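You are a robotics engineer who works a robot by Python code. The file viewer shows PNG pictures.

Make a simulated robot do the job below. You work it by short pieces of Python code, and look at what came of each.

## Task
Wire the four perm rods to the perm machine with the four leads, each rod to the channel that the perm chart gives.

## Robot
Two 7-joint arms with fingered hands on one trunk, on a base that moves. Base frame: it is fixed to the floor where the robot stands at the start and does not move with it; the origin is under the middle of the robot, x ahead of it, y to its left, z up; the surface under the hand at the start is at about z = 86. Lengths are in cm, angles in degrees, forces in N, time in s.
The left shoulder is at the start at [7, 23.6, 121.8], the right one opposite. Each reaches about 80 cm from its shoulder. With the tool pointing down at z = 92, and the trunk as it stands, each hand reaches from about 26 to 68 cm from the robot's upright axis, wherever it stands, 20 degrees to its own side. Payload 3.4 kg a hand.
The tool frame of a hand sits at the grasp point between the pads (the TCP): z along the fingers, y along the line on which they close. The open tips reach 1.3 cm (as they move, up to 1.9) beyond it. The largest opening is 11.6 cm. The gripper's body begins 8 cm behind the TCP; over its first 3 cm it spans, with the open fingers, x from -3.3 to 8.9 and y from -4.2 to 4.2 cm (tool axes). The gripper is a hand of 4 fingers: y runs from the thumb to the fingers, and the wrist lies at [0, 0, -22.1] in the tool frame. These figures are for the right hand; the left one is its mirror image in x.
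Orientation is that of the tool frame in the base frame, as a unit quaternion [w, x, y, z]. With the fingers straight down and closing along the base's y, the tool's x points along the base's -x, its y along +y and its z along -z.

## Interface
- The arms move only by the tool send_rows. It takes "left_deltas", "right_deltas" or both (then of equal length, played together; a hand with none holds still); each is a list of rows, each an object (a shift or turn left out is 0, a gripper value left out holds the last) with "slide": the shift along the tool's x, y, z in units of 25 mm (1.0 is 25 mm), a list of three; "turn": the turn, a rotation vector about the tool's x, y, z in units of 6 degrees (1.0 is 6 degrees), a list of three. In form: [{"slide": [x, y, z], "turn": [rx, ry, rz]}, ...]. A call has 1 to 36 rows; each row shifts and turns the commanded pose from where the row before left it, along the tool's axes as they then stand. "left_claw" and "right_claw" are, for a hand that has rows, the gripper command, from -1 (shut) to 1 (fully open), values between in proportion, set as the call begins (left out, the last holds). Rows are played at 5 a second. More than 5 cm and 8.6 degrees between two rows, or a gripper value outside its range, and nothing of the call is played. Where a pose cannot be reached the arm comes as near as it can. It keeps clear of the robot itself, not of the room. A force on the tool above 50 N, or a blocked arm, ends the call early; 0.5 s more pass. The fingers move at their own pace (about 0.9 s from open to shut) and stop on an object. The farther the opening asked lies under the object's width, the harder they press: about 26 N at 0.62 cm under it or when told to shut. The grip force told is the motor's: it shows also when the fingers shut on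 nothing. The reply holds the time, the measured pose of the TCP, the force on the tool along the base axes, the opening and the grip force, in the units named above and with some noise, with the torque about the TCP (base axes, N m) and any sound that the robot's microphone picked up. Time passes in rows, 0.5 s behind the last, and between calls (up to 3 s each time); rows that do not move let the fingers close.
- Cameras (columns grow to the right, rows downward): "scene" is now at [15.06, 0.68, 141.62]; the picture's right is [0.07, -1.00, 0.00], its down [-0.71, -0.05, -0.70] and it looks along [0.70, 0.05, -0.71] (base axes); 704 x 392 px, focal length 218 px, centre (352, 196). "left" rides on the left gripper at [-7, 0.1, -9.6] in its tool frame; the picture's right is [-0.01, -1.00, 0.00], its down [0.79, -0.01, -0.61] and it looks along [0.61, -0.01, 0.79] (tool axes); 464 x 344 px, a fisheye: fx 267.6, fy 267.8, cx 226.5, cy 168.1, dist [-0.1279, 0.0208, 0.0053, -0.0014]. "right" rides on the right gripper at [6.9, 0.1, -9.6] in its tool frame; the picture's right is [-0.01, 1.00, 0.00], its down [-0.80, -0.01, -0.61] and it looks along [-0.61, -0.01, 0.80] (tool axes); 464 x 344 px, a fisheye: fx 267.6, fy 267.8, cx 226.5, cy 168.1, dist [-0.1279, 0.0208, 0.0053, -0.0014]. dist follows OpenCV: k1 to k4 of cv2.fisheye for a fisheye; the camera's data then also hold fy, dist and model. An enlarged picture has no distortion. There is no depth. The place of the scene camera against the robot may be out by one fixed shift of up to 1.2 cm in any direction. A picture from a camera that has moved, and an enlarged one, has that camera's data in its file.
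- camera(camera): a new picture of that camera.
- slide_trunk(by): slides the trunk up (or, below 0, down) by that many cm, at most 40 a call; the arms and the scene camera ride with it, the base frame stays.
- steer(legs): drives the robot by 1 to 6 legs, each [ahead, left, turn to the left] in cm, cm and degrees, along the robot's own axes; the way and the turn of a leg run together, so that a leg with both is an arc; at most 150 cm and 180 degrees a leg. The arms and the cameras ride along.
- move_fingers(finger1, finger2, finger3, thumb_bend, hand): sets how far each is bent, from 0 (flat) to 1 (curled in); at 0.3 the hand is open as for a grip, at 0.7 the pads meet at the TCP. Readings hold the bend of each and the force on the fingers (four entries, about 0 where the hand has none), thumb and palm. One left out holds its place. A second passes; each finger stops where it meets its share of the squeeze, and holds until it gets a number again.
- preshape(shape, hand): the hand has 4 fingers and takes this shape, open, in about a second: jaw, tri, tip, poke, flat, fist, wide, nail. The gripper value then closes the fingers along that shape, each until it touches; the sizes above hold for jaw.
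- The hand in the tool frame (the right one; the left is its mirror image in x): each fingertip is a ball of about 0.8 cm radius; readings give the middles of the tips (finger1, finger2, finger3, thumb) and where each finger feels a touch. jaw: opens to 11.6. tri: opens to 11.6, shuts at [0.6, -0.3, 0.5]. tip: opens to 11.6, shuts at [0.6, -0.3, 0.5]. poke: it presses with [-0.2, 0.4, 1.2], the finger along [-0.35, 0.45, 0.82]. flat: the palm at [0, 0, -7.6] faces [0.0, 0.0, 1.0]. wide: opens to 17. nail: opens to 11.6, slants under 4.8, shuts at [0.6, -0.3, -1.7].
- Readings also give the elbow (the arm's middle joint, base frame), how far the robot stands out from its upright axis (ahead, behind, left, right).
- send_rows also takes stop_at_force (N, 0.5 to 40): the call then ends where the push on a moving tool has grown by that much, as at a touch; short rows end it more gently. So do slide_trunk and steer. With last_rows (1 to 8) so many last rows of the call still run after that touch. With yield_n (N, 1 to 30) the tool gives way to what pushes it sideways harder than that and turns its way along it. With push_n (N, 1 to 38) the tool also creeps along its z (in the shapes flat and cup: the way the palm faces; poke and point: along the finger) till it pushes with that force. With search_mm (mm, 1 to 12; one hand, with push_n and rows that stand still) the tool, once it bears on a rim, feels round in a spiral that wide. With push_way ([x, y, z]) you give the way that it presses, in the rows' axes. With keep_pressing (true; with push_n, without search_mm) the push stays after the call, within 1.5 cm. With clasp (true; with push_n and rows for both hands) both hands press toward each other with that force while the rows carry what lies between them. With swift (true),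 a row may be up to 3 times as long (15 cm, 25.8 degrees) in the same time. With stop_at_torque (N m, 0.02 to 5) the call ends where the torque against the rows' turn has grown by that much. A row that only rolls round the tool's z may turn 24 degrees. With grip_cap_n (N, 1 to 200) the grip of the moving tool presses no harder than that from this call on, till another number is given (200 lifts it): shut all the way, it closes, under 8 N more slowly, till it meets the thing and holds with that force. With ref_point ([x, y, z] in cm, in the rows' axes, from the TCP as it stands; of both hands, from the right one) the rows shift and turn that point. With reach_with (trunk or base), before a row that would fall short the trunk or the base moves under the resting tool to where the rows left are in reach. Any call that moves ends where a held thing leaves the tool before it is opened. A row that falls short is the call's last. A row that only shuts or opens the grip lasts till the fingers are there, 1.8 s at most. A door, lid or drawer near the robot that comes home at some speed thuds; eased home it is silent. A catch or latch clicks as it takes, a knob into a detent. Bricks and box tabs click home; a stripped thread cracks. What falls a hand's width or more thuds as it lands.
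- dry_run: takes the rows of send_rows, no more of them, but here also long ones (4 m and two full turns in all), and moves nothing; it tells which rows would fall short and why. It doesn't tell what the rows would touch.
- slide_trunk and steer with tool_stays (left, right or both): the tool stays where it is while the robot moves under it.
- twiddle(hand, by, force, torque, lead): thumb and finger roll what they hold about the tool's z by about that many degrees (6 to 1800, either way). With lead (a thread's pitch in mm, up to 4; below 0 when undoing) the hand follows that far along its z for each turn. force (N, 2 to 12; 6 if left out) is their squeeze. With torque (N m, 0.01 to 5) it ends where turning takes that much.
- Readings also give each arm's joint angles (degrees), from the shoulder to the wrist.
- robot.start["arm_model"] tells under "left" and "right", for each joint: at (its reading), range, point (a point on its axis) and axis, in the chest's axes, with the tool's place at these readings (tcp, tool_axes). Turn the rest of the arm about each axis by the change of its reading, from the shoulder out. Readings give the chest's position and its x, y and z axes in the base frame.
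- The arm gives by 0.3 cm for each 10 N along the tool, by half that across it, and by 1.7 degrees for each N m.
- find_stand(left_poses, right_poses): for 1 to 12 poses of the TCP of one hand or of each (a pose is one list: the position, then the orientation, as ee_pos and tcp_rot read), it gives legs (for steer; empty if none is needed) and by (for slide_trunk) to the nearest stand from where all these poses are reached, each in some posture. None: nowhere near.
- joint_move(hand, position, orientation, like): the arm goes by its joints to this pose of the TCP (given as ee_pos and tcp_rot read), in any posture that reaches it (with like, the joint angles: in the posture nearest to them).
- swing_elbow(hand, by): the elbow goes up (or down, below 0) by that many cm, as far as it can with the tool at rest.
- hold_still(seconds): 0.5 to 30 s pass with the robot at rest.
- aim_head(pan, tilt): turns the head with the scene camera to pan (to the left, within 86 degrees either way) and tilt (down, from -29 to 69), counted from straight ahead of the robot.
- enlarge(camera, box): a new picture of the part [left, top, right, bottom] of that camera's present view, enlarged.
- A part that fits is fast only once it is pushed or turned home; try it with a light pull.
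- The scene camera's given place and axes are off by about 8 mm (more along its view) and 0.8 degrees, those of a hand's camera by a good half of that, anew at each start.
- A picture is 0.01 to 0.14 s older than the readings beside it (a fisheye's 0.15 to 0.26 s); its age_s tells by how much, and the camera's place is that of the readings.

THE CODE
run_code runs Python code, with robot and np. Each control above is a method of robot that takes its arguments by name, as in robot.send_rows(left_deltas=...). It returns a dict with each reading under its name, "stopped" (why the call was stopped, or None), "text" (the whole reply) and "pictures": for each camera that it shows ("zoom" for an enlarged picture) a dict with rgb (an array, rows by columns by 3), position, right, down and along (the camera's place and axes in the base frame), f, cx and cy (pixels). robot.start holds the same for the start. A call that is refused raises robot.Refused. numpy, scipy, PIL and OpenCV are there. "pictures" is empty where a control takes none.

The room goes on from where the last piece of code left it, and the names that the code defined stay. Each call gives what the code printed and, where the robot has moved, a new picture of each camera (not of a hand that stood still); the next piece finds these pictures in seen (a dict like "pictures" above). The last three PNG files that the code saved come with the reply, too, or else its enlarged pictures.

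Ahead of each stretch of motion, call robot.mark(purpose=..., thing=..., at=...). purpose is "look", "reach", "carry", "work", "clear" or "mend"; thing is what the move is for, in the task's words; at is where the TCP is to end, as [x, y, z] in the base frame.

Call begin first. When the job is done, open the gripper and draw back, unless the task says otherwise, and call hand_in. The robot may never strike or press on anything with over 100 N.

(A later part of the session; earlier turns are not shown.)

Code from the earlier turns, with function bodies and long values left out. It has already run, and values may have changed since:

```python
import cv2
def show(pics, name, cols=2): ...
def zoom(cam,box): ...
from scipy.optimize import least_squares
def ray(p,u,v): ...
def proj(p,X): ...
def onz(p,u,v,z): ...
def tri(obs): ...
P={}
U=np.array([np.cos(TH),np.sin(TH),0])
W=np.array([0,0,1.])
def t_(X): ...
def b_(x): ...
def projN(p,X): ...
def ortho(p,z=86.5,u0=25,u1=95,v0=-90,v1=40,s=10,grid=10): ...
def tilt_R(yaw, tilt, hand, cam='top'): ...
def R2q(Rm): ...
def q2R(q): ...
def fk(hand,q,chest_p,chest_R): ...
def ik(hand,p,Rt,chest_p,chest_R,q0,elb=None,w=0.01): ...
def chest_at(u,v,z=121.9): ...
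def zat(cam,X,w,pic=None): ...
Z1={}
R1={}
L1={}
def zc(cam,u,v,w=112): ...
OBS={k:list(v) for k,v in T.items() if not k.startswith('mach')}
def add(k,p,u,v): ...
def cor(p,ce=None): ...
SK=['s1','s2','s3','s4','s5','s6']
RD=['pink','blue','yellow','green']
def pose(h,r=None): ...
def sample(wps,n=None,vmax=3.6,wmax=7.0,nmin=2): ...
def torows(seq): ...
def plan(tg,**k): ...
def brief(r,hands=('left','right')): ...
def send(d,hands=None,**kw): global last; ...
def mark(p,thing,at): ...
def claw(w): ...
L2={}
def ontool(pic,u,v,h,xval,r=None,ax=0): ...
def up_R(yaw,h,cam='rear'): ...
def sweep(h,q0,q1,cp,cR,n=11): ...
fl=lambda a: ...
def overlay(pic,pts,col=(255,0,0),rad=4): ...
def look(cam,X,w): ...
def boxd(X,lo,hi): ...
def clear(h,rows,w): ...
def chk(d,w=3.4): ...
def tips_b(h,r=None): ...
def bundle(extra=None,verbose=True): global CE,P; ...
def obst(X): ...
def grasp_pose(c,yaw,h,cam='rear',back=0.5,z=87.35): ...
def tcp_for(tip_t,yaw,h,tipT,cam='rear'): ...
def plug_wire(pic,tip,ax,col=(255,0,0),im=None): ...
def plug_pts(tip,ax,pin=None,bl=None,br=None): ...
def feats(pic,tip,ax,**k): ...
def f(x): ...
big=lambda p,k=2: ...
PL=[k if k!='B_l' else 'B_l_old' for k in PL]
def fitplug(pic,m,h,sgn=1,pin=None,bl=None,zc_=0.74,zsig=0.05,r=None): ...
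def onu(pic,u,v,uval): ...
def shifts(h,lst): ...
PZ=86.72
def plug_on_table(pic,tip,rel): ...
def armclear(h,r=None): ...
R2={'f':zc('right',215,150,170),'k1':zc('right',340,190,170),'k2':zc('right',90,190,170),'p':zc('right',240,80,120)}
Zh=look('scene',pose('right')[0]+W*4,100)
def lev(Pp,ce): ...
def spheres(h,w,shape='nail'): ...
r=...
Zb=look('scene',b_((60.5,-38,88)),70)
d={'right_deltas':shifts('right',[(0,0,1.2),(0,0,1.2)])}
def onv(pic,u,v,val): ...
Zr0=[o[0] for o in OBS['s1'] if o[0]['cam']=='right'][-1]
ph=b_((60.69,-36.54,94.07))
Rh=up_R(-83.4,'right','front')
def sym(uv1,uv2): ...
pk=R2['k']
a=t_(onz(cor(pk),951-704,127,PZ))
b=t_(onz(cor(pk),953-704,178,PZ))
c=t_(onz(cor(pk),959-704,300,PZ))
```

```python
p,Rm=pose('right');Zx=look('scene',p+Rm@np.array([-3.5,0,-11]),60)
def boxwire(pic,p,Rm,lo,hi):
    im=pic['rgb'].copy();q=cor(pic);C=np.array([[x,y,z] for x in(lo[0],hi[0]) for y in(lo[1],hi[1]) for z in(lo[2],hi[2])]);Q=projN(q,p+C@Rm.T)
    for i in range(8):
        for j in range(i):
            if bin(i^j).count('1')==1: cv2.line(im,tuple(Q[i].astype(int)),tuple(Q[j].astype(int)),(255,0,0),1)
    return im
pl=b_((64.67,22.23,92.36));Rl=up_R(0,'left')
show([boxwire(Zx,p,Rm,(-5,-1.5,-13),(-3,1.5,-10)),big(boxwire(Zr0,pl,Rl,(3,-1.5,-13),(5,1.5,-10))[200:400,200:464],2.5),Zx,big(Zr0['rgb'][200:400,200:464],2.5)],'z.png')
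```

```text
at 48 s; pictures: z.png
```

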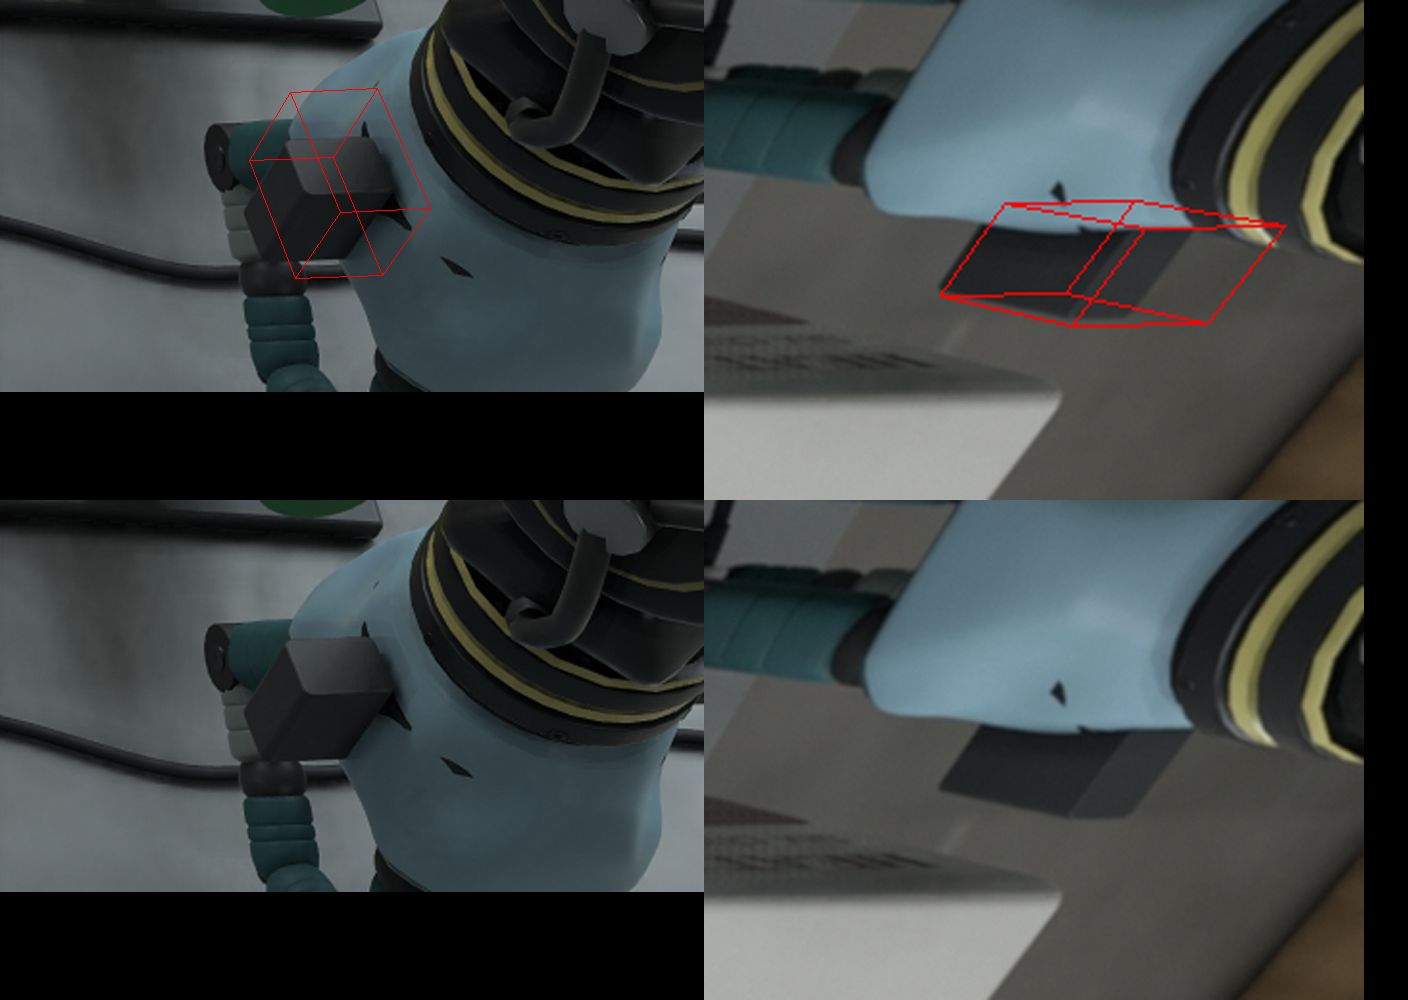

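```python
g,Rg=grasp_pose((60.85,-38.05,0),-82.6,'right',cam='front',back=0.15,z=85.7)
mark('mend','dropped right plug of the first lead',g-W*.6)
d=plan({'right':[(g+W*2.3,Rg),(g,Rg)]},vmax=.8);
r=send(d,right_claw=claw(2.2),grip_cap_n=6)
r=send({'right_deltas':[{'slide':[0,0,0.05]}]*9},stop_at_force=3.5)
R2['l']=zc('right',215,150,170);show([R2['l']],'z.png',cols=1)
```

```text
t 49.6 stopped None
right tcp [ 60.73 -35.94  85.72] z [-0.  0. -1.] y [-0.99 -0.13  0.  ] F [-0.34  0.54  0.4 ] T [-0.03 -0.01  0.02] w 2.19 grip 0.1
   tips [[1.93, 1.96, -1.67], [-1.87, 1.85, -1.71], [-1.89, -1.88, -1.66], [1.87, -1.9, -1.67]] ff [0.0, 0.2, 0.0, 0.0, 0.0, 0.1] bend [0.67, 0.67, 0.68, 0.48]
   q [76.0, 49.3, -114.0, 87.4, -99.2, 55.1, 35.2] elbow [ 40.6  -50.99 125.68]
  | right joints allow a turn about the tool's z of: [140.0, -200.0]
  | chest position: [16.79, -2.76, 131.55]
  | stops so far: 1, the hardest at 54 N
t 51.8 stopped stopped in row 8 (right hand): the force on the tool changed by as much as was asked; the commanded pose now lies on the row's line, as far along as the tool got
right tcp [ 60.63 -36.    85.09] z [ 0.  0. -1.] y [-0.99 -0.13 -0.  ] F [-0.07 -0.19  0.8 ] T [ 0.03 -0.01 -0.02] w 2.18 grip 0.1
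   tips [[1.93, 1.91, -1.69], [-1.87, 1.85, -1.71], [-1.89, -1.88, -1.66], [1.87, -1.9, -1.67]] ff [0.4, 0.3, 0.2, 0.0, 0.0, 0.0] bend [0.68, 0.67, 0.67, 0.48]
   q [75.3, 48.7, -114.0, 86.5, -99.3, 54.6, 35.2] elbow [ 40.59 -50.45 125.4 ]
  | right joints allow a turn about the tool's z of: [140.0, -200.0]
  | chest position: [16.78, -2.76, 131.55]
  | stops so far: 1, the hardest at 54 N
  | stopped in row 8 (right hand): the force on the tool changed by as much as was asked; the commanded pose now lies on the row's line, as far along as the tool got
at 52 s; pictures: scene, right, z.png
```

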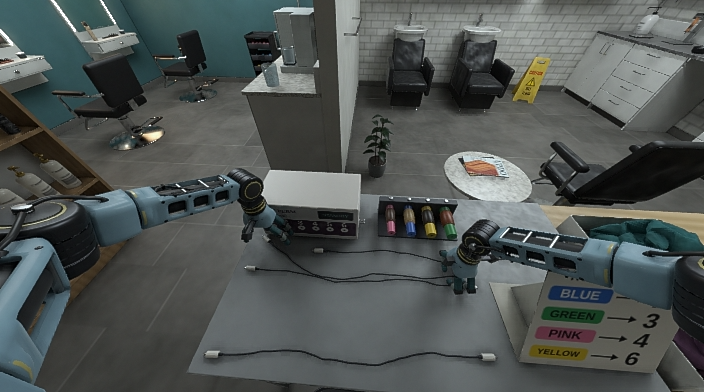

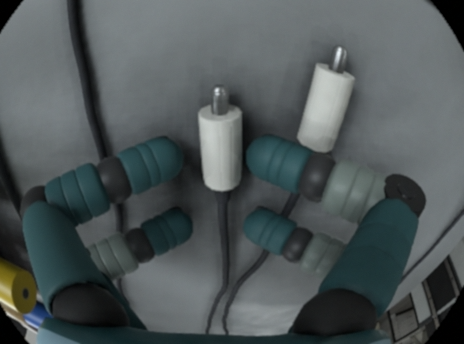

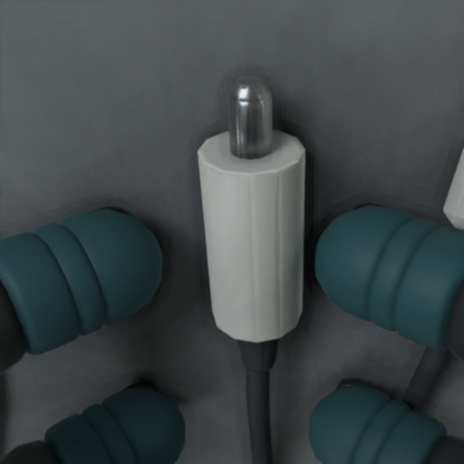

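```python
r=send({'right_deltas':[{}]*3},push_n=6)
r=send({'right_deltas':[{}]*4},push_n=6,right_claw=-1,grip_cap_n=7)
R2['m']=zc('right',215,150,170);show([R2['h'],R2['m']],'z.png')
```

```text
t 53.0 stopped None
right tcp [ 60.62 -35.91  85.21] z [ 0.  0. -1.] y [-0.99 -0.13 -0.  ] F [0.58 0.44 3.9 ] T [ 0.   -0.02  0.02] w 2.25 grip 0.0
   tips [[1.89, 1.92, -1.75], [-1.86, 1.9, -1.8], [-1.86, -1.92, -1.84], [1.91, -1.9, -1.76]] ff [1.2, 0.7, 1.6, 0.1, 0.7, 0.0] bend [0.68, 0.68, 0.68, 0.48]
   q [75.2, 48.6, -113.9, 86.4, -99.4, 54.5, 35.2] elbow [ 40.59 -50.45 125.4 ]
  | left_mean force: [-0.04, -0.16, 0.0]
  | right_mean force: [0.92, -0.08, 3.95]
  | right_touch: [[2.05, 1.85, -0.98], [-1.74, 1.73, -0.92], [-1.87, -1.7, -0.9], [1.93, -1.74, -0.9]]
  | right joints allow a turn about the tool's z of: [140.0, -200.0]
  | chest position: [16.75, -2.75, 131.55]
  | stops so far: 1, the hardest at 54 N
t 54.4 stopped None
right tcp [ 60.6  -35.89  85.19] z [ 0.    0.01 -1.  ] y [-0.99 -0.13 -0.  ] F [1.25 1.47 4.  ] T [ 0.02  0.05 -0.04] w 0.73 grip 7.0
   tips [[1.9, 1.37, -1.74], [-1.92, 0.84, -1.81], [-1.89, -0.81, -1.7], [1.88, -1.23, -1.82]] ff [3.2, 0.6, 2.8, 0.1, 2.7, 0.0] bend [0.72, 0.75, 0.75, 0.48]
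   q [75.1, 48.7, -113.9, 86.4, -99.3, 54.3, 35.1] elbow [ 40.59 -50.45 125.4 ]
  | left_mean force: [-0.04, 0.19, 0.0]
  | right_mean force: [0.25, 0.41, 5.66]
  | right_touch: [[1.85, 0.81, -1.44], [-1.62, 0.46, -1.12], [-1.74, -0.36, -0.9], [1.92, -0.66, -1.62]]
  | right joints allow a turn about the tool's z of: [140.0, -200.0]
  | chest position: [16.73, -2.72, 131.55]
  | stops so far: 1, the hardest at 54 N
at 54 s; pictures: scene, right, z.png
```

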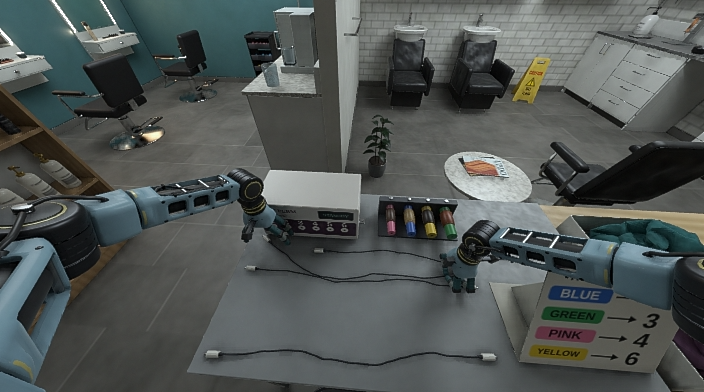

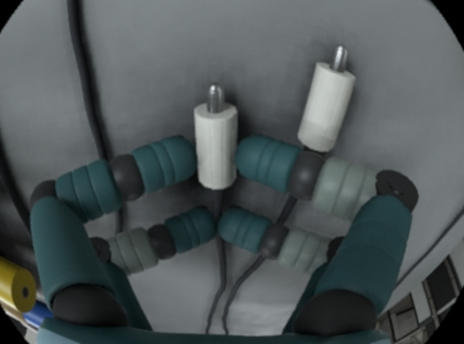

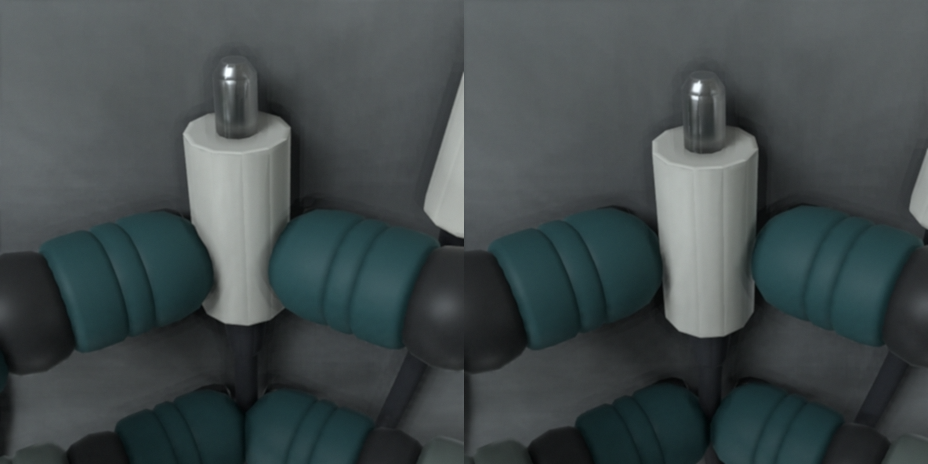

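```python
p,Rm=pose('right')
r=send({'right_deltas':[{}]+shifts('right',[(0,0,.6),(0,0,1.6),(0,0,1.6),(0,0,.8)])},right_claw=claw(2.4))
r=robot.preshape(shape='tip',hand='right');last=r
def spheres(h,w):
    S=[];sx=1 if h=='right' else -1
    for x in(-1.9,1.9):
        for s in(-1,1):
            S+=[(x,s*(w/2+.8),.5,.8,'tip'),(x,s*(w*.4+2.3),-1.4,.9,'mid'),(x,s*(5.2+w*.11),-3.2,1.05,'knuckle'),(x,s*4.0,-7,1.3,'root'),(x*.75,s*2.4,-10,1.9,'body')]
    S+=[(0,0,-15,3.6,'neck'),(0,0,-22,4,'wrist'),(7*sx,0,-9.8,2.1,'camera')]
    return np.array([s[:3] for s in S]),np.array([s[3] for s in S]),[s[4] for s in S]
R2['n']=look('right',b_((61,-38,87)),130);show([R2['n']],'z.png',cols=1);brief(last,['right'])
```

```text
t 56.5 stopped None
right tcp [ 60.82 -36.08  89.61] z [ 0.  0. -1.] y [-0.99 -0.13 -0.  ] F [-0.6  0.1  0.3] T [ 0.02  0.02 -0.05] w 2.44 grip 0.0
   tips [[1.92, 2.01, -1.82], [-1.94, 1.99, -1.82], [-1.86, -2.02, -1.66], [1.91, -1.98, -1.73]] ff [0.0, 0.1, 0.0, 0.0, 0.0, 0.0] bend [0.66, 0.66, 0.66, 0.48]
   q [80.0, 53.1, -112.3, 93.4, -98.9, 60.0, 36.1] elbow [ 39.29 -51.95 127.41]
  | right joints allow a turn about the tool's z of: [130.0, -200.0]
  | chest position: [16.79, -2.76, 131.55]
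  | stops so far: 1, the hardest at 54 N
t 57.4 stopped None
right tcp [ 60.82 -36.08  89.59] z [ 0.  0. -1.] y [-0.99 -0.13 -0.  ] F [-0.09  0.03  0.4 ] T [ 0.01 -0.01  0.02] w 11.47 grip 0.1
   tips [[1.86, 6.45, 0.54], [-1.89, 6.56, 0.52], [-1.88, -6.45, 0.51], [1.95, -6.39, 0.5]] ff [0.1, 0.0, 0.0, 0.0, 0.0, 0.1] bend [0.31, 0.31, 0.31, 0.3]
   q [80.0, 53.1, -112.3, 93.3, -98.8, 60.0, 36.0] elbow [ 39.29 -51.95 127.41]
  | chest position: [16.79, -2.77, 131.55]
  | stops so far: 1, the hardest at 54 N
at 57 s; pictures: scene, right, z.png
```

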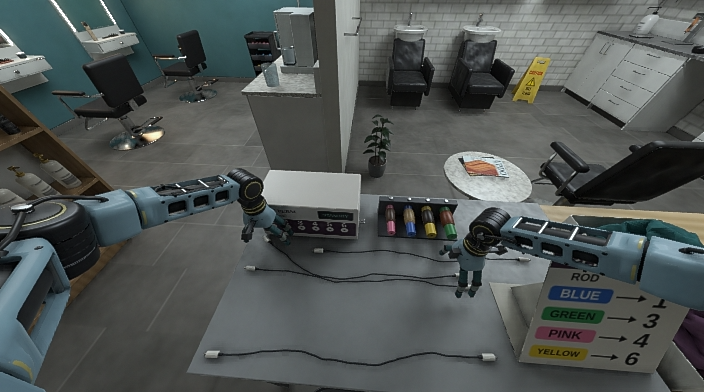

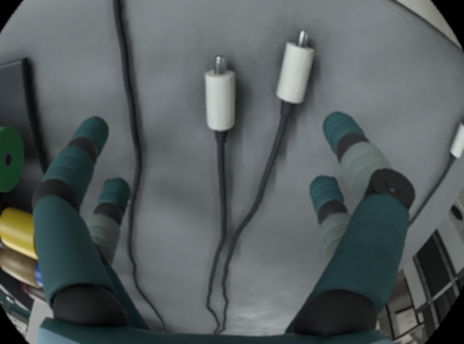

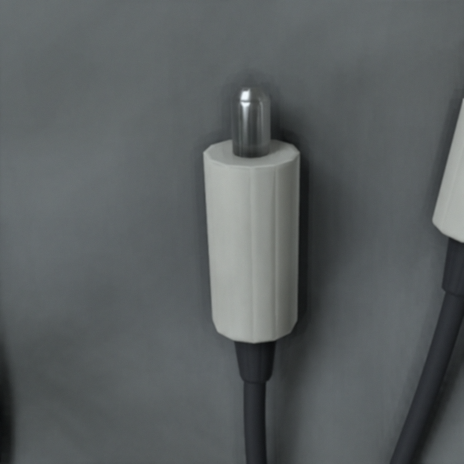

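```python
PZ=86.78;TZ=86.08
c,yaw=plug_on_table(R2['n'],(250,88),(255,381))
g,Rg=grasp_pose(c,yaw,'right',cam='front',back=0.0,z=87.7)
mark('mend','right plug of the first lead',g-W*.45)
p,Rm=pose('right')
d=plan({'right':[(g+W*1.7,Rg),(g,Rg)]},vmax=.9);d['right_deltas']=[{}]*2+d['right_deltas']
r=send(d,right_claw=claw(2.3))
r=send({'right_deltas':[{'slide':[0,0,0.05]}]*8},stop_at_force=9)
r=send({'right_deltas':[{}]*2},push_n=9)
```

```text
plug centre [ 60.77 -38.1   86.78] yaw -83.0 len 4.80
t 60.4 stopped None
right tcp [ 60.39 -36.08  87.74] z [-0.  0. -1.] y [-0.99 -0.12  0.  ] F [-0.17 -0.79  0.2 ] T [0.   0.01 0.  ] w 2.27 grip 0.0
   tips [[1.91, 1.87, 0.47], [-1.92, 1.94, 0.45], [-1.8, -1.95, 0.48], [1.87, -1.96, 0.55]] ff [0.1, 0.1, 0.1, 0.0, 0.1, 0.0] bend [0.62, 0.62, 0.62, 0.62]
   q [77.7, 52.0, -112.7, 91.3, -99.6, 57.9, 36.4] elbow [ 39.66 -51.77 126.48]
  | right joints allow a turn about the tool's z of: [130.0, -210.0]
  | chest position: [16.8, -2.77, 131.55]
  | stops so far: 1, the hardest at 54 N
t 62.2 stopped stopped in row 7 (right hand): the force on the tool changed by as much as was asked; the commanded pose now lies on the row's line, as far along as the tool got
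right tcp [ 60.45 -36.11  87.32] z [-0.  0. -1.] y [-0.99 -0.12  0.  ] F [-0.51 -0.25  1.4 ] T [ 0.    0.06 -0.02] w 2.31 grip 0.0
   tips [[1.93, 1.98, 0.45], [-1.92, 1.94, 0.45], [-1.88, -1.9, 0.51], [1.87, -1.96, 0.55]] ff [0.2, 1.1, 0.2, 0.0, 0.3, 0.0] bend [0.62, 0.62, 0.62, 0.62]
   q [77.3, 51.6, -112.6, 90.7, -99.7, 57.6, 36.2] elbow [ 39.68 -51.47 126.36]
  | right_touch: [[2.34, 2.32, 1.07], [-1.64, 2.13, 1.33], -, -]
  | right joints allow a turn about the tool's z of: [130.0, -210.0]
  | chest position: [16.78, -2.76, 131.54]
  | stops so far: 1, the hardest at 54 N
  | stopped in row 7 (right hand): the force on the tool changed by as much as was asked; the commanded pose now lies on the row's line, as far along as the tool got
t 62.9 stopped None
right tcp [ 60.45 -36.1   87.29] z [ 0.  0. -1.] y [-0.99 -0.12 -0.  ] F [-0.12 -1.55  8.7 ] T [0.02 0.03 0.05] w 2.35 grip 0.1
   tips [[1.88, 2.0, 0.39], [-1.92, 1.94, 0.45], [-1.88, -1.9, 0.51], [1.86, -1.87, 0.56]] ff [2.3, 2.6, 2.1, 0.0, 1.4, 0.0] bend [0.62, 0.62, 0.62, 0.62]
   q [77.1, 51.5, -112.6, 90.6, -99.9, 57.4, 36.3] elbow [ 39.65 -51.69 126.2 ]
  | left_mean force: [-0.18, 0.09, 0.4]
  | right_mean force: [0.05, -0.01, 4.73]
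  | right_touch: [[1.97, 2.21, 1.3], [-1.77, 2.19, 1.35], [-1.75, -2.11, 1.5], [1.91, -2.09, 1.45]]
  | right joints allow a turn about the tool's z of: [130.0, -210.0]
  | chest position: [16.7, -2.7, 131.57]
  | stops so far: 1, the hardest at 54 N
at 63 s; pictures: scene, right
```

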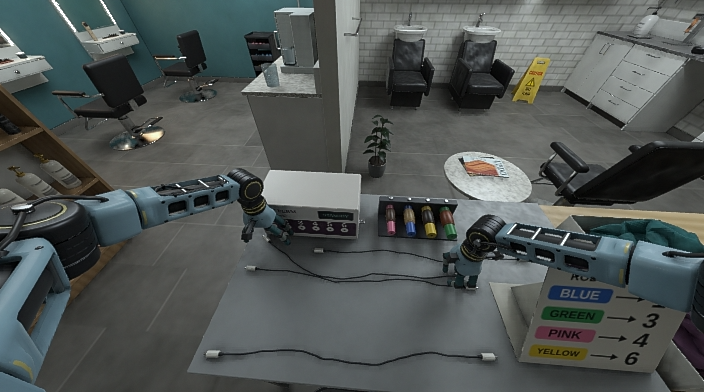

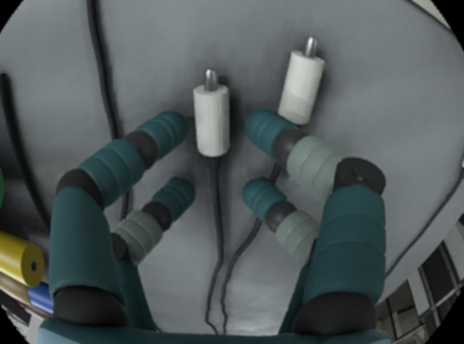

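```python
r=send({'right_deltas':[{}]*4},push_n=8,right_claw=-1,grip_cap_n=9)
R2['o']=zc('right',215,130,150)
mark('carry','right plug of the first lead',pose('right')[0]+W*2)
r=send({'right_deltas':shifts('right',[(0,0,.5),(0,0,.8),(0,0,.7)])+[{}]})
R2['q']=zc('right',215,130,150);show([R2['o'],R2['q']],'z.png')
```

```text
t 64.3 stopped None
right tcp [ 60.53 -36.01  87.57] z [ 0.    0.01 -1.  ] y [-0.99 -0.12 -0.  ] F [ 0.47 -0.16 12.3 ] T [0.21 0.   0.  ] w 0.56 grip 0.4
   tips [[1.85, 1.56, 0.43], [-1.89, 0.96, 0.63], [-1.91, -0.76, 0.52], [1.89, -1.32, 0.52]] ff [0.0, 6.8, 6.1, 0.0, 0.1, 0.1] bend [0.65, 0.69, 0.69, 0.67]
   q [77.1, 51.7, -112.4, 90.5, -99.5, 57.4, 35.8] elbow [ 39.83 -51.56 126.47]
  | left_mean force: [0.0, -0.11, 0.12]
  | right_mean force: [0.24, -0.05, 9.4]
  | right_touch: [-, [-1.63, 1.01, 1.45], [-1.54, -0.93, 1.51], -]
  | right joints allow a turn about the tool's z of: [130.0, -210.0]
  | chest position: [16.46, -2.77, 131.62]
  | stops so far: 1, the hardest at 54 N
t 65.5 stopped None
right tcp [ 60.44 -36.13  89.13] z [ 0.  0. -1.] y [-0.99 -0.12 -0.  ] F [ 0.54  0.34 -0.4 ] T [ 0.    0.   -0.01] w 0.31 grip 9.2
   tips [[1.97, 1.33, 0.44], [-1.9, 0.8, 0.59], [-1.83, -0.65, 0.59], [1.9, -0.97, 0.39]] ff [6.9, 0.0, 0.1, 0.0, 7.4, 0.1] bend [0.67, 0.69, 0.7, 0.67]
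   q [79.0, 53.4, -111.9, 93.7, -99.9, 59.8, 37.0] elbow [ 39.33 -52.37 126.65]
  | right_touch: [[1.87, 0.79, 0.62], -, -, [1.89, -0.57, 0.58]]
  | right joints allow a turn about the tool's z of: [130.0, -210.0]
  | chest position: [16.79, -2.75, 131.7]
  | stops so far: 1, the hardest at 54 N
at 66 s; pictures: scene, right, z.png
```

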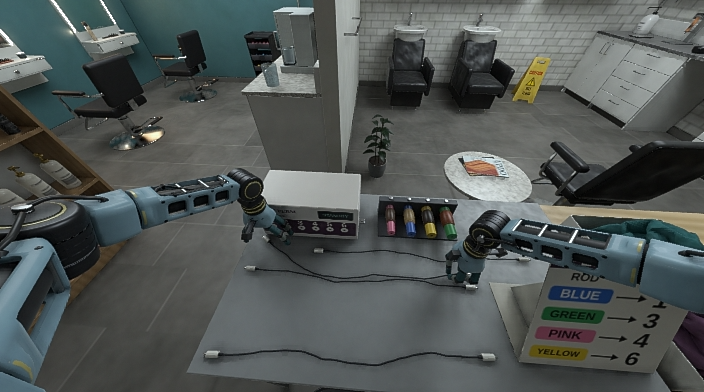

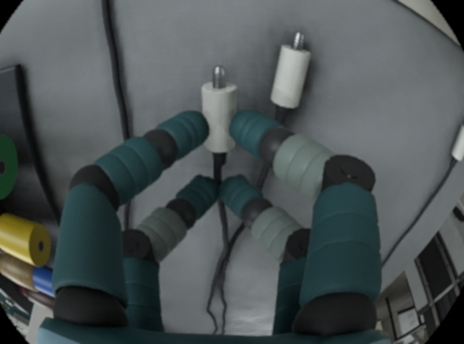

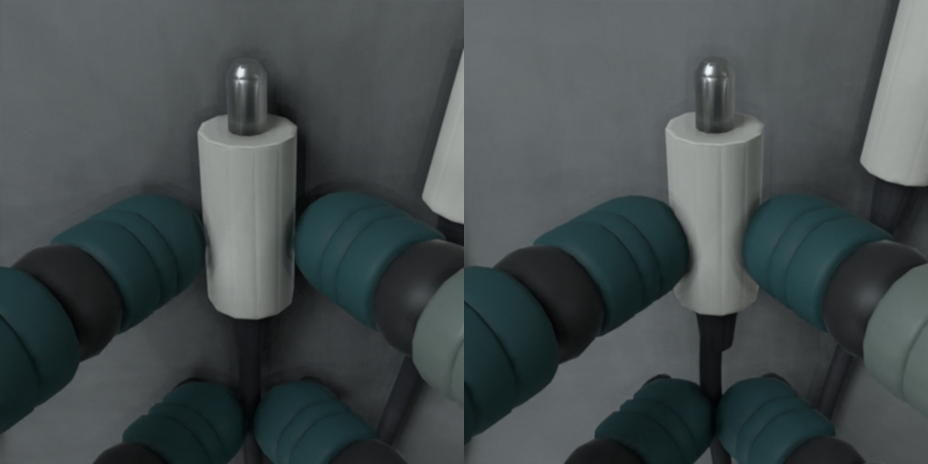

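```python
def feats(pic,tip,ax,**k):
    q=cor(pic);Q={n:projN(q,X) for n,X in plug_pts(tip,ax,**k).items()}
    up=Q['pin'][:,1].mean()<Q['back'][:,1].mean();ex,ey=(np.min,np.max) if up else (np.max,np.min)
    return dict(pin_v=ex(Q['pin'][:,1]),pin_u=Q['pin'][:,0].mean(),front_v=ex(Q['front'][:,1]),front_w=ey(Q['front'][:,1]),front_l=Q['front'][:,0].min(),front_r=Q['front'][:,0].max(),
       back_v=ey(Q['back'][:,1]),back_w=ex(Q['back'][:,1]),back_l=Q['back'][:,0].min(),back_r=Q['back'][:,0].max(),rel_v=ey(Q['relief'][:,1]),rel_u=Q['relief'][:,0].mean())
m=dict(pin_v=87,pin_u=251,front_v=139,front_w=167,front_l=203,front_r=300,back_v=343,back_l=212,back_r=297,rel_v=383,rel_u=255)
def f(x):
    ax=b_((np.cos(x[2]),np.sin(x[2]),0));F=feats(R2['n'],b_((x[0],x[1],PZ)),ax,pin=x[3],bl=x[4],br=x[5]);return np.array([F[k]-m[k] for k in m])
o=least_squares(f,[61,-40,-1.45,.9,2.8,.7]);print(o.x,o.fun)
PIN,BL,BR=0.95,2.75,0.71
tipR,axR=fitplug(R2['q'],dict(pin_v=57,pin_u=715-464,front_v=112,front_w=143,front_l=666-464,front_r=764-464,back_v=315,back_l=674-464,back_r=758-464),'right',zc_=0.82,zsig=.1)
bl=t_(P['blue'])
tf=lambda t,y:tcp_for(t,y,'right',tipR,'front')
p,Rm=pose('right')
wps=[tf((61.5,-39.5,91),-78),tf((63.5,-31,92),-45),tf((66,-25,91.8),-10),tf((69.2,bl[1],bl[2]),0)]
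d=plan({'right':wps},vmax=2.4,wmax=6.5);chk(d,1)
```

```text
[ 61.06 -40.49  -1.45   0.89   2.77   0.7 ] [ 0.   -0.09 -1.26  1.15  0.35 -0.13  0.52  0.05 -0.54 -0.59  0.35]
tipT [4.5  0.3  1.08] pitch up -2.3 yaw 1.3 res [-0.2 -0.1 -0.1  0.1 -0.4  0.5  0.5 -0.8  0.8  1.6] tip [ 60.7  -40.63  88.03] axis [ 0.1  -0.99 -0.04]
right 17 rows; clearance {'rods': (4.2, 'mid', 16), 'chart': (7.1, 'camera', 0), 'table': (2.4, 'tip', 0)}
every row is in reach
at 69 s; pictures: scene
```

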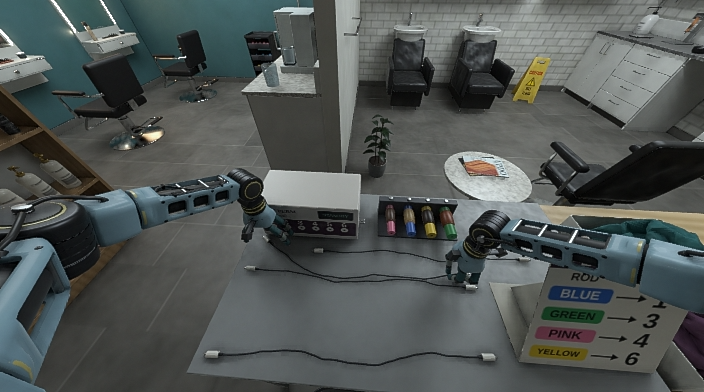

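```python
PIN,BL,BR=0.9,2.8,0.7
p,Rm=pose('right');mark('mend','right plug of the first lead',p-W*1.8)
r=send({'right_deltas':shifts('right',[(0,0,-.6),(0,0,-.55),(0,0,-.2)])})
r=send({'right_deltas':[{}]*2+[{'slide':[0,0,0.05]}]*8},right_claw=claw(2.0),grip_cap_n=200,stop_at_force=7)
r=send({'right_deltas':[{}]*3},push_n=7)
R2['r']=zc('right',215,130,150)
r=robot.move_fingers(finger1=0.85,thumb_bend=0.85,hand='right');last=r;brief(r,['right'])
R2['s']=zc('right',215,130,150);show([R2['r'],R2['s']],'z.png')
```

```text
t 69.8 stopped None
right tcp [ 60.46 -36.08  87.77] z [ 0.  0. -1.] y [-0.99 -0.12 -0.  ] F [-0.03  0.22 -0.9 ] T [0.   0.   0.01] w 0.31 grip 9.4
   tips [[1.97, 1.33, 0.44], [-1.9, 0.8, 0.59], [-1.83, -0.65, 0.59], [1.9, -0.97, 0.39]] ff [6.8, 0.1, 0.0, 0.1, 7.1, 0.0] bend [0.67, 0.69, 0.7, 0.68]
   q [77.3, 52.0, -112.1, 91.6, -100.4, 58.2, 36.8] elbow [ 39.65 -51.66 126.31]
  | right_touch: [[1.95, 0.75, 0.59], -, -, [1.85, -0.52, 0.6]]
  | right joints allow a turn about the tool's z of: [130.0, -210.0]
  | chest position: [16.78, -2.74, 131.7]
  | stops so far: 1, the hardest at 54 N
t 72.8 stopped stopped in row 9 (right hand): the force on the tool changed by as much as was asked; the commanded pose now lies on the row's line, as far along as the tool got
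right tcp [ 60.61 -35.89  87.34] z [ 0. -0. -1.] y [-0.99 -0.12 -0.  ] F [ 0.21 -0.92  0.9 ] T [-0.04 -0.02  0.03] w 2.03 grip 0.1
   tips [[1.87, 1.78, 0.46], [-1.94, 1.79, 0.38], [-1.88, -1.76, 0.46], [1.91, -1.79, 0.56]] ff [0.6, 0.0, 0.0, 0.1, 1.3, 0.1] bend [0.63, 0.63, 0.63, 0.63]
   q [76.8, 51.6, -112.1, 90.9, -100.5, 57.8, 36.7] elbow [ 39.57 -51.78 126.09]
  | right_touch: [[1.85, 2.12, 1.42], -, -, [1.74, -1.87, 1.37]]
  | right joints allow a turn about the tool's z of: [130.0, -210.0]
  | chest position: [16.77, -2.74, 131.7]
  | stops so far: 1, the hardest at 54 N
  | stopped in row 9 (right hand): the force on the tool changed by as much as was asked; the commanded pose now lies on the row's line, as far along as the tool got
t 74.0 stopped None
right tcp [ 60.57 -35.88  87.32] z [ 0.  0. -1.] y [-0.99 -0.12  0.  ] F [-1.11 -0.46  6.1 ] T [-0.02  0.04 -0.01] w 2.1 grip 0.1
   tips [[1.87, 1.78, 0.46], [-1.94, 1.79, 0.38], [-1.92, -1.69, 0.48], [1.95, -1.83, 0.41]] ff [1.4, 2.3, 1.5, 0.1, 1.7, 0.1] bend [0.63, 0.63, 0.64, 0.63]
   q [76.7, 51.5, -112.0, 90.6, -100.4, 57.9, 36.6] elbow [ 39.95 -51.41 125.98]
  | left_mean force: [0.01, -0.13, 0.03]
  | right_mean force: [-0.34, -0.71, 5.66]
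  | right_touch: [[1.82, 1.9, 1.4], [-1.88, 1.91, 1.36], [-1.93, -1.89, 1.42], [1.72, -1.95, 1.35]]
  | right joints allow a turn about the tool's z of: [130.0, -210.0]
  | chest position: [16.7, -2.67, 131.53]
  | stops so far: 1, the hardest at 54 N
t 75.0 stopped None
right tcp [ 60.65 -35.86  87.34] z [ 0.01 -0.   -1.  ] y [-0.99 -0.12 -0.01] F [ 0.88 -0.2   5.8 ] T [ 0.03 -0.07  0.03] w 0.95 grip 10.5
   tips [[1.91, 1.68, 0.36], [-1.94, 1.79, 0.38], [-1.93, -1.67, 0.45], [1.88, -0.89, 0.43]] ff [7.7, 0.1, 2.3, 0.0, 9.6, 0.0] bend [0.65, 0.63, 0.64, 0.69]
   q [76.7, 51.6, -112.0, 90.8, -100.6, 57.6, 36.6] elbow [ 39.89 -51.53 126.01]
  | left_mean force: [-0.2, -0.06, -0.22]
  | right_mean force: [0.64, -0.27, 6.87]
  | right_touch: [[1.8, 1.11, 0.58], -, [-1.86, -1.77, 1.36], [1.95, -0.52, 0.73]]
  | chest position: [16.74, -2.64, 131.53]
  | stops so far: 1, the hardest at 54 N
at 75 s; pictures: scene, right, z.png
```

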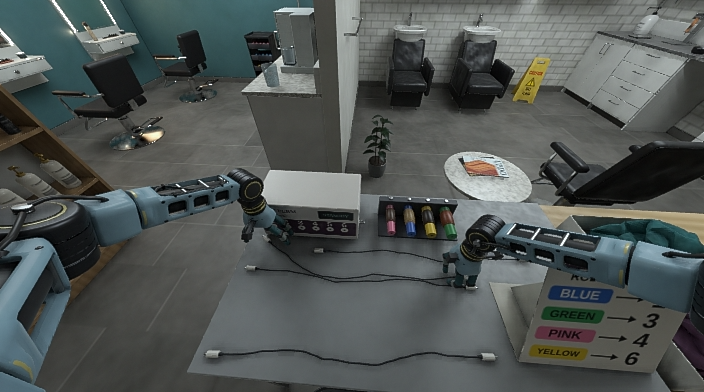

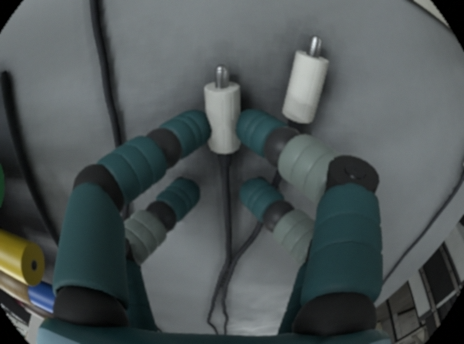

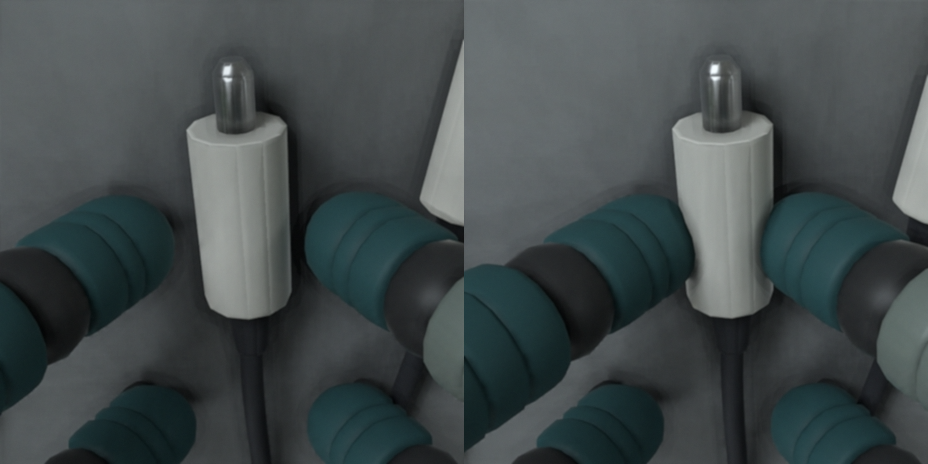

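```python
ms=dict(pin_v=56,pin_u=721-464,front_v=111,front_w=144,front_l=672-464,front_r=774-464,back_v=318,back_l=686-464,back_r=773-464)
fitplug(R2['s'],ms,'right',zc_=0.68,zsig=1)
tipR,axR=fitplug(R2['s'],ms,'right',zc_=0.68,zsig=.02)
p,Rm=pose('right')
wps=[(p+W*1.5,Rm),tf((61.8,-39,91),-75),tf((63.5,-31,92),-45),tf((66,-25,91.8),-10),tf((69.3,bl[1],bl[2]),0)]
d=plan({'right':wps},vmax=2.2,wmax=6.5);chk(d,2);d['right_deltas']+=[{}]*2
mark('carry','plug of the first lead to the blue rod',wps[-1][0])
r=send(d)
R2['t']=zc('right',215,130,150);R2['u']=zc('right',215,70,130)
Zs=look('scene',P['blue']-U*2,60);Zl=look('left',P['blue']-U*2,50)
show([R2['t'],overlay(R2['u'],[P['blue']]),overlay(Zs,[P['blue'],P['yellow'],P['pink']]),Zl],'z.png')
```

```text
tipT [4.61 0.56 0.72] pitch up -1.0 yaw -1.0 res [ 1.4 -0.  -1.7 -0.8  0.9 -0.8  1.2  0.4 -0.5 -0. ] tip [ 60.67 -40.5   86.62] axis [ 0.14 -0.99 -0.02]
tipT [4.61 0.56 0.73] pitch up -1.0 yaw -1.0 res [ 1.4 -0.  -1.7 -0.8  0.9 -0.8  1.1  0.4 -0.5 -0. ] tip [ 60.67 -40.5   86.62] axis [ 0.14 -0.99 -0.02]
right 18 rows; clearance {'rods': (3.9, 'knuckle', 3), 'chart': (7.3, 'camera', 0), 'table': (0.4, 'tip', 0)}
every row is in reach
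t 79.1 stopped None
right tcp [ 64.66 -23.49  92.18] z [-0.01 -0.   -1.  ] y [-0. -1.  0.] F [-0.23 -0.34  0.4 ] T [ 0.02 -0.01 -0.04] w 0.94 grip 6.4
   tips [[1.91, 1.68, 0.36], [-1.94, 1.79, 0.38], [-1.8, -1.96, 0.6], [1.88, -0.89, 0.43]] ff [7.0, 0.1, 0.0, 0.0, 6.8, 0.0] bend [0.65, 0.63, 0.62, 0.69]
   q [81.3, 32.0, -108.8, 83.1, -94.7, 66.4, -36.7] elbow [ 45.7  -44.07 126.96]
  | left_mean force: [-0.36, 0.16, -0.02]
  | right_mean force: [0.12, 0.07, -0.38]
  | right_touch: [[1.83, 0.94, 0.42], -, -, [1.87, -0.26, 0.58]]
  | right joints allow a turn about the tool's z of: [210.0, -130.0]
  | chest position: [16.72, -2.67, 131.71]
  | stops so far: 1, the hardest at 54 N
at 79 s; pictures: scene, right, z.png
```

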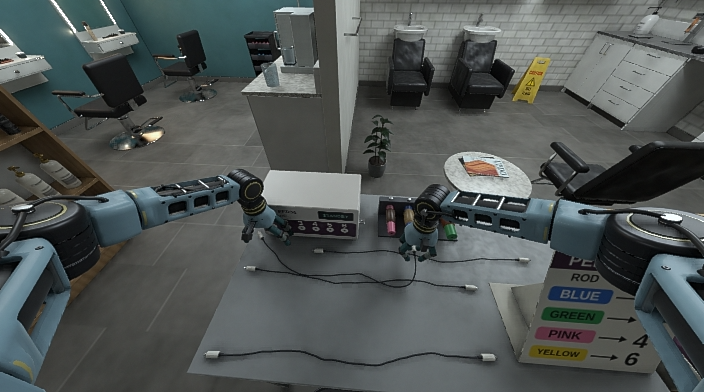

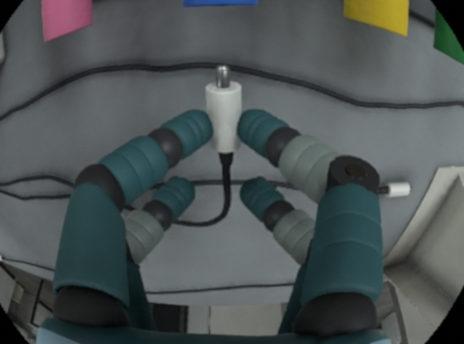

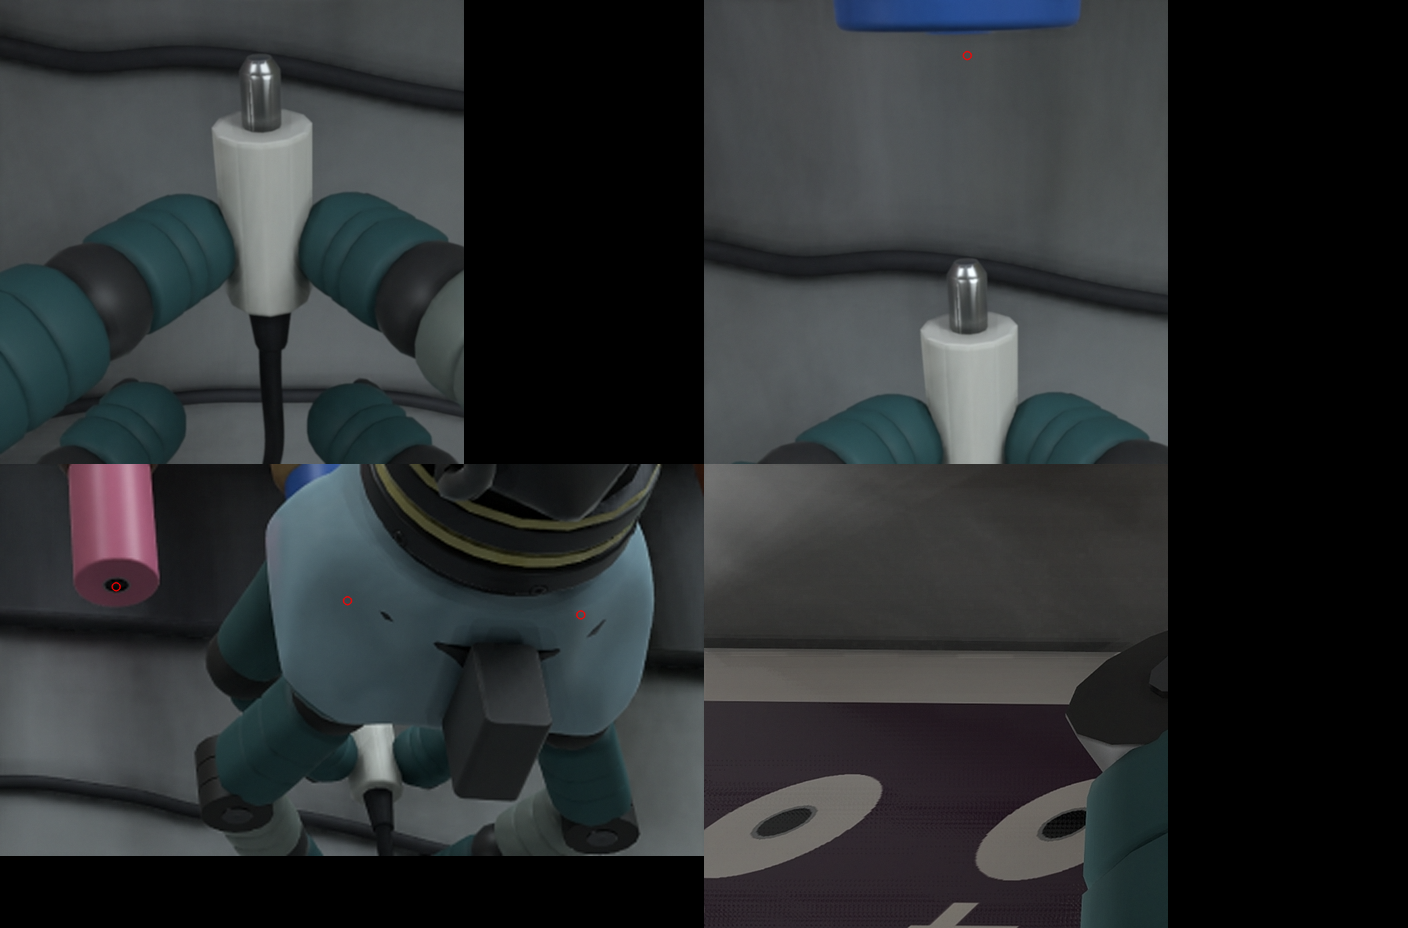

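```python
mt=dict(pin_v=54,pin_u=260,front_v=110,front_w=143,front_l=212,front_r=313,back_v=316,back_l=227,back_r=311)
tipR,axR=fitplug(R2['t'],mt,'right',zc_=0.70,zsig=.1)
HZ=91.55
def rodend(pic,l,r_,v):
    a=t_(onz(cor(pic),l,v,HZ));b=t_(onz(cor(pic),r_,v,HZ));print('rod end',(a+b)/2,'dia %.2f'%np.linalg.norm(a-b));return (a+b)/2
e=rodend(R2['u'],131,377,27)
print('tip seen',t_(onz(cor(R2['u']),263,259,91.47)))
print('pink by scene at u=71.6',onu(Zs,116,585-464,71.6),' at z',t_(onz(cor(Zs),116,585-464,HZ)))
print('plug back by scene',t_(onz(cor(Zs),378,790-464,91.47)), 'by hand cam', t_(pose('right')[0]+pose('right')[1]@(tipR-axR*3.7)))
```

```text
tipT [4.37 0.38 0.8 ] pitch up -0.9 yaw -1.1 res [ 2.   0.1 -2.1 -1.1  0.4 -0.6  1.2 -0.6  0.7  0.6] tip [ 69.03 -23.88  91.33] axis [ 1.    0.02 -0.03]
rod end [ 71.6  -23.85  91.55] dia 2.76
tip seen [ 69.09 -23.89  91.47]
pink by scene at u=71.6 [ 71.6  -17.5   91.37]  at z [ 71.48 -17.47  91.55]
plug back by scene [ 65.42 -24.06  91.47] by hand cam [ 65.33 -23.95  91.43]
at 79 s; pictures: none, as the robot has not moved
```

```python
print('green hole, right cam',onu(R2['k2'],226,98,71.55))
print('s6, left cam',onu(L2['k2'],956-704,82,71.6))
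for i in range(4):
    c=robot.camera(camera='right')['pictures']['right'];print(t_(c['position']),t_(c['along']).round(4)*100,c['age_s'])
import os;print(sorted(os.listdir('.'))[-40:])
print(t_(R2['t']['position']),t_(pose('right')[0]+pose('right')[1]@np.array([6.9,.1,-9.6])))
```

```text
green hole, right cam [ 71.55 -36.74  91.24]
s6, left cam [71.6  -1.92 91.46]
[ 71.55 -23.59 101.68] [-61.53   0.41 -78.83] 0.194
[ 71.55 -23.59 101.68] [-61.53   0.41 -78.83] 0.194
[ 71.55 -23.59 101.68] [-61.53   0.41 -78.83] 0.194
[ 71.55 -23.59 101.68] [-61.53   0.41 -78.83] 0.194
['.link', '.mark', '.new', '.shown', 'now.json', 'pics', 'printed.txt', 'z.png', 'z2.png', 'z3.png']
[ 71.55 -23.59 101.68] [ 71.66 -23.58 101.71]
at 79 s; pictures: none, as the robot has not moved
```

```python
add('blue',R2['u'],254,32);add('pink',Zs,116,585-464)
add('s3',Zl,784-704,822-464)
def lev(Pp,ce):
    r=[]
    for g in (SK,RD,['bolt_p','bolt_b','bolt_y','bolt_g']):
        z=np.array([Pp[k][2] for k in g]);r.append((z-z.mean())/0.03)
    r.append(np.array([Pp[k][2]-86.70 for k in PL])/0.06)
    for g in (SK,RD):
        X=np.array([t_(Pp[k]) for k in g]);r.append(np.diff(X[:,:2],2,axis=0).ravel()/0.02)
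    return np.concatenate(r)
print(onu(Zl,784-704,822-464,71.65),onu(Zl,1064-704,824-464,71.7))
OBS['s3'].pop();
k=min(SK,key=lambda k:np.linalg.norm(proj(cor(Zl),P[k])-(80,358)));print(k);add(k,Zl,80,358)
for D in (Z1,R1,L1):
    for p in D.values(): p['sig']=4.0
bundle(lev)
```

```text
[71.65  2.7  91.52] [71.7   7.48 91.5 ]
s5
A_l [66.29  6.24 86.71] sd [0.05 0.07 0.06] res [0.03 0.09 0.01 0.49 0.04 0.01 0.02 0.04 0.05]
C_l [58.66 26.26 86.7 ] sd [0.11 0.13 0.06] res [0.03 0.09 0.04 0.02]
D_l [36.72 26.92 86.71] sd [0.11 0.12 0.06] res [0.03 0.   0.01 0.46]
C_r [ 57.53 -40.01  86.71] sd [0.07 0.07 0.06] res [0.03 0.03 0.02 0.02 0.05]
D_r [ 40.58 -39.26  86.72] sd [0.09 0.08 0.06] res [0.09 0.02 0.2  0.07 0.57 0.07]
s6 [71.54 -1.96 91.53] sd [0.06 0.06 0.09] res [0.04 0.05 0.01 0.43 0.02 0.01 0.04]
s5 [71.59  2.84 91.52] sd [0.05 0.05 0.09] res [0.02 0.02 0.03 0.47 0.   0.02 0.03]
s4 [71.65  7.64 91.51] sd [0.05 0.05 0.09] res [0.   0.01 0.01 0.46 0.07]
s2 [71.77 17.25 91.51] sd [0.06 0.06 0.09] res [0.   0.08 0.05 0.45 0.06 0.06 0.19]
s1 [71.83 22.07 91.53] sd [0.08 0.08 0.09] res [0.01 0.09 0.1  0.43 0.12 0.1 ]
green [ 71.33 -36.9   91.45] sd [0.12 0.07 0.1 ] res [0.07 0.1  0.02 0.29 0.06]
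yellow [ 71.41 -30.41  91.45] sd [0.09 0.05 0.1 ] res [0.04 0.08 0.02 0.3  0.02]
blue [ 71.48 -23.92  91.45] sd [0.08 0.05 0.1 ] res [0.05 0.05 0.04 0.29 0.08 0.06]
s3 [71.7  12.44 91.51] sd [0.05 0.06 0.09] res [0.04 0.02 0.44 0.06]
pink [ 71.55 -17.43  91.44] sd [0.1  0.07 0.1 ] res [0.03 0.06 0.29 0.04]
A_r [ 67.35 -60.    86.7 ] sd [0.27 0.22 0.06] res [0.05 0.34 0.04]
B_l_old [62.35 -0.41 86.68] sd [0.05 0.07 0.06] res [0.03 0.1  0.43 0.08 0.12 0.03]
B_r [ 60.9  -38.19  86.71] sd [0.07 0.08 0.06] res [0.01 0.05]
{'scene': array([-0.25,  0.23,  0.19, -0.28, -0.1 , -0.14]), 'left': array([ 0.24,  0.08, -0.16, -0.02, -0.07, -0.04]), 'right': array([ 0.41, -0.4 ,  0.15, -0.03,  0.09,  0.43])} [0.27 0.24 0.1  0.19 0.2  0.09 0.05 0.05 0.09 0.14 0.13 0.11 0.05 0.06 0.11 0.13 0.09 0.09]
known [0.04 0.03 0.09 0.17]
at 79 s; pictures: none, as the robot has not moved
```

```python
mark('work','plug of the first lead into the blue rod',pose('right')[0]+U*3.4)
rows=shifts('right',[(.5,.01,.03),(.8,.02,.04),(.5,0,.02),(.25,0,0)]+[(.12,0,0)]*9)
r=send({'right_deltas':rows},stop_at_force=2.5)
R2['v']=zc('right',215,100,150);show([R2['v']],'z.png',cols=1)
```

```text
t 82.2 stopped stopped in row 12 (right hand): the force on the tool changed by as much as was asked; the commanded pose now lies on the row's line, as far along as the tool got
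right tcp [ 67.27 -23.57  92.17] z [-0.01 -0.   -1.  ] y [-0. -1.  0.] F [-0.94  0.33  0.7 ] T [ 0.02 -0.02 -0.01] w 0.94 grip 6.8
   tips [[1.91, 1.68, 0.36], [-1.94, 1.79, 0.38], [-1.8, -1.96, 0.6], [1.92, -0.87, 0.45]] ff [6.9, 0.0, 0.0, 0.0, 6.6, 0.0] bend [0.64, 0.63, 0.62, 0.7]
   q [80.4, 28.1, -107.3, 74.4, -92.5, 67.1, -41.9] elbow [ 46.53 -42.47 126.79]
  | right_touch: [[1.93, 1.05, 0.47], -, -, [1.9, -0.38, 0.65]]
  | right joints allow a turn about the tool's z of: [210.0, -130.0]
  | chest position: [16.71, -2.68, 131.71]
  | stops so far: 1, the hardest at 54 N
  | stopped in row 12 (right hand): the force on the tool changed by as much as was asked; the commanded pose now lies on the row's line, as far along as the tool got
at 82 s; pictures: scene, right, z.png
```

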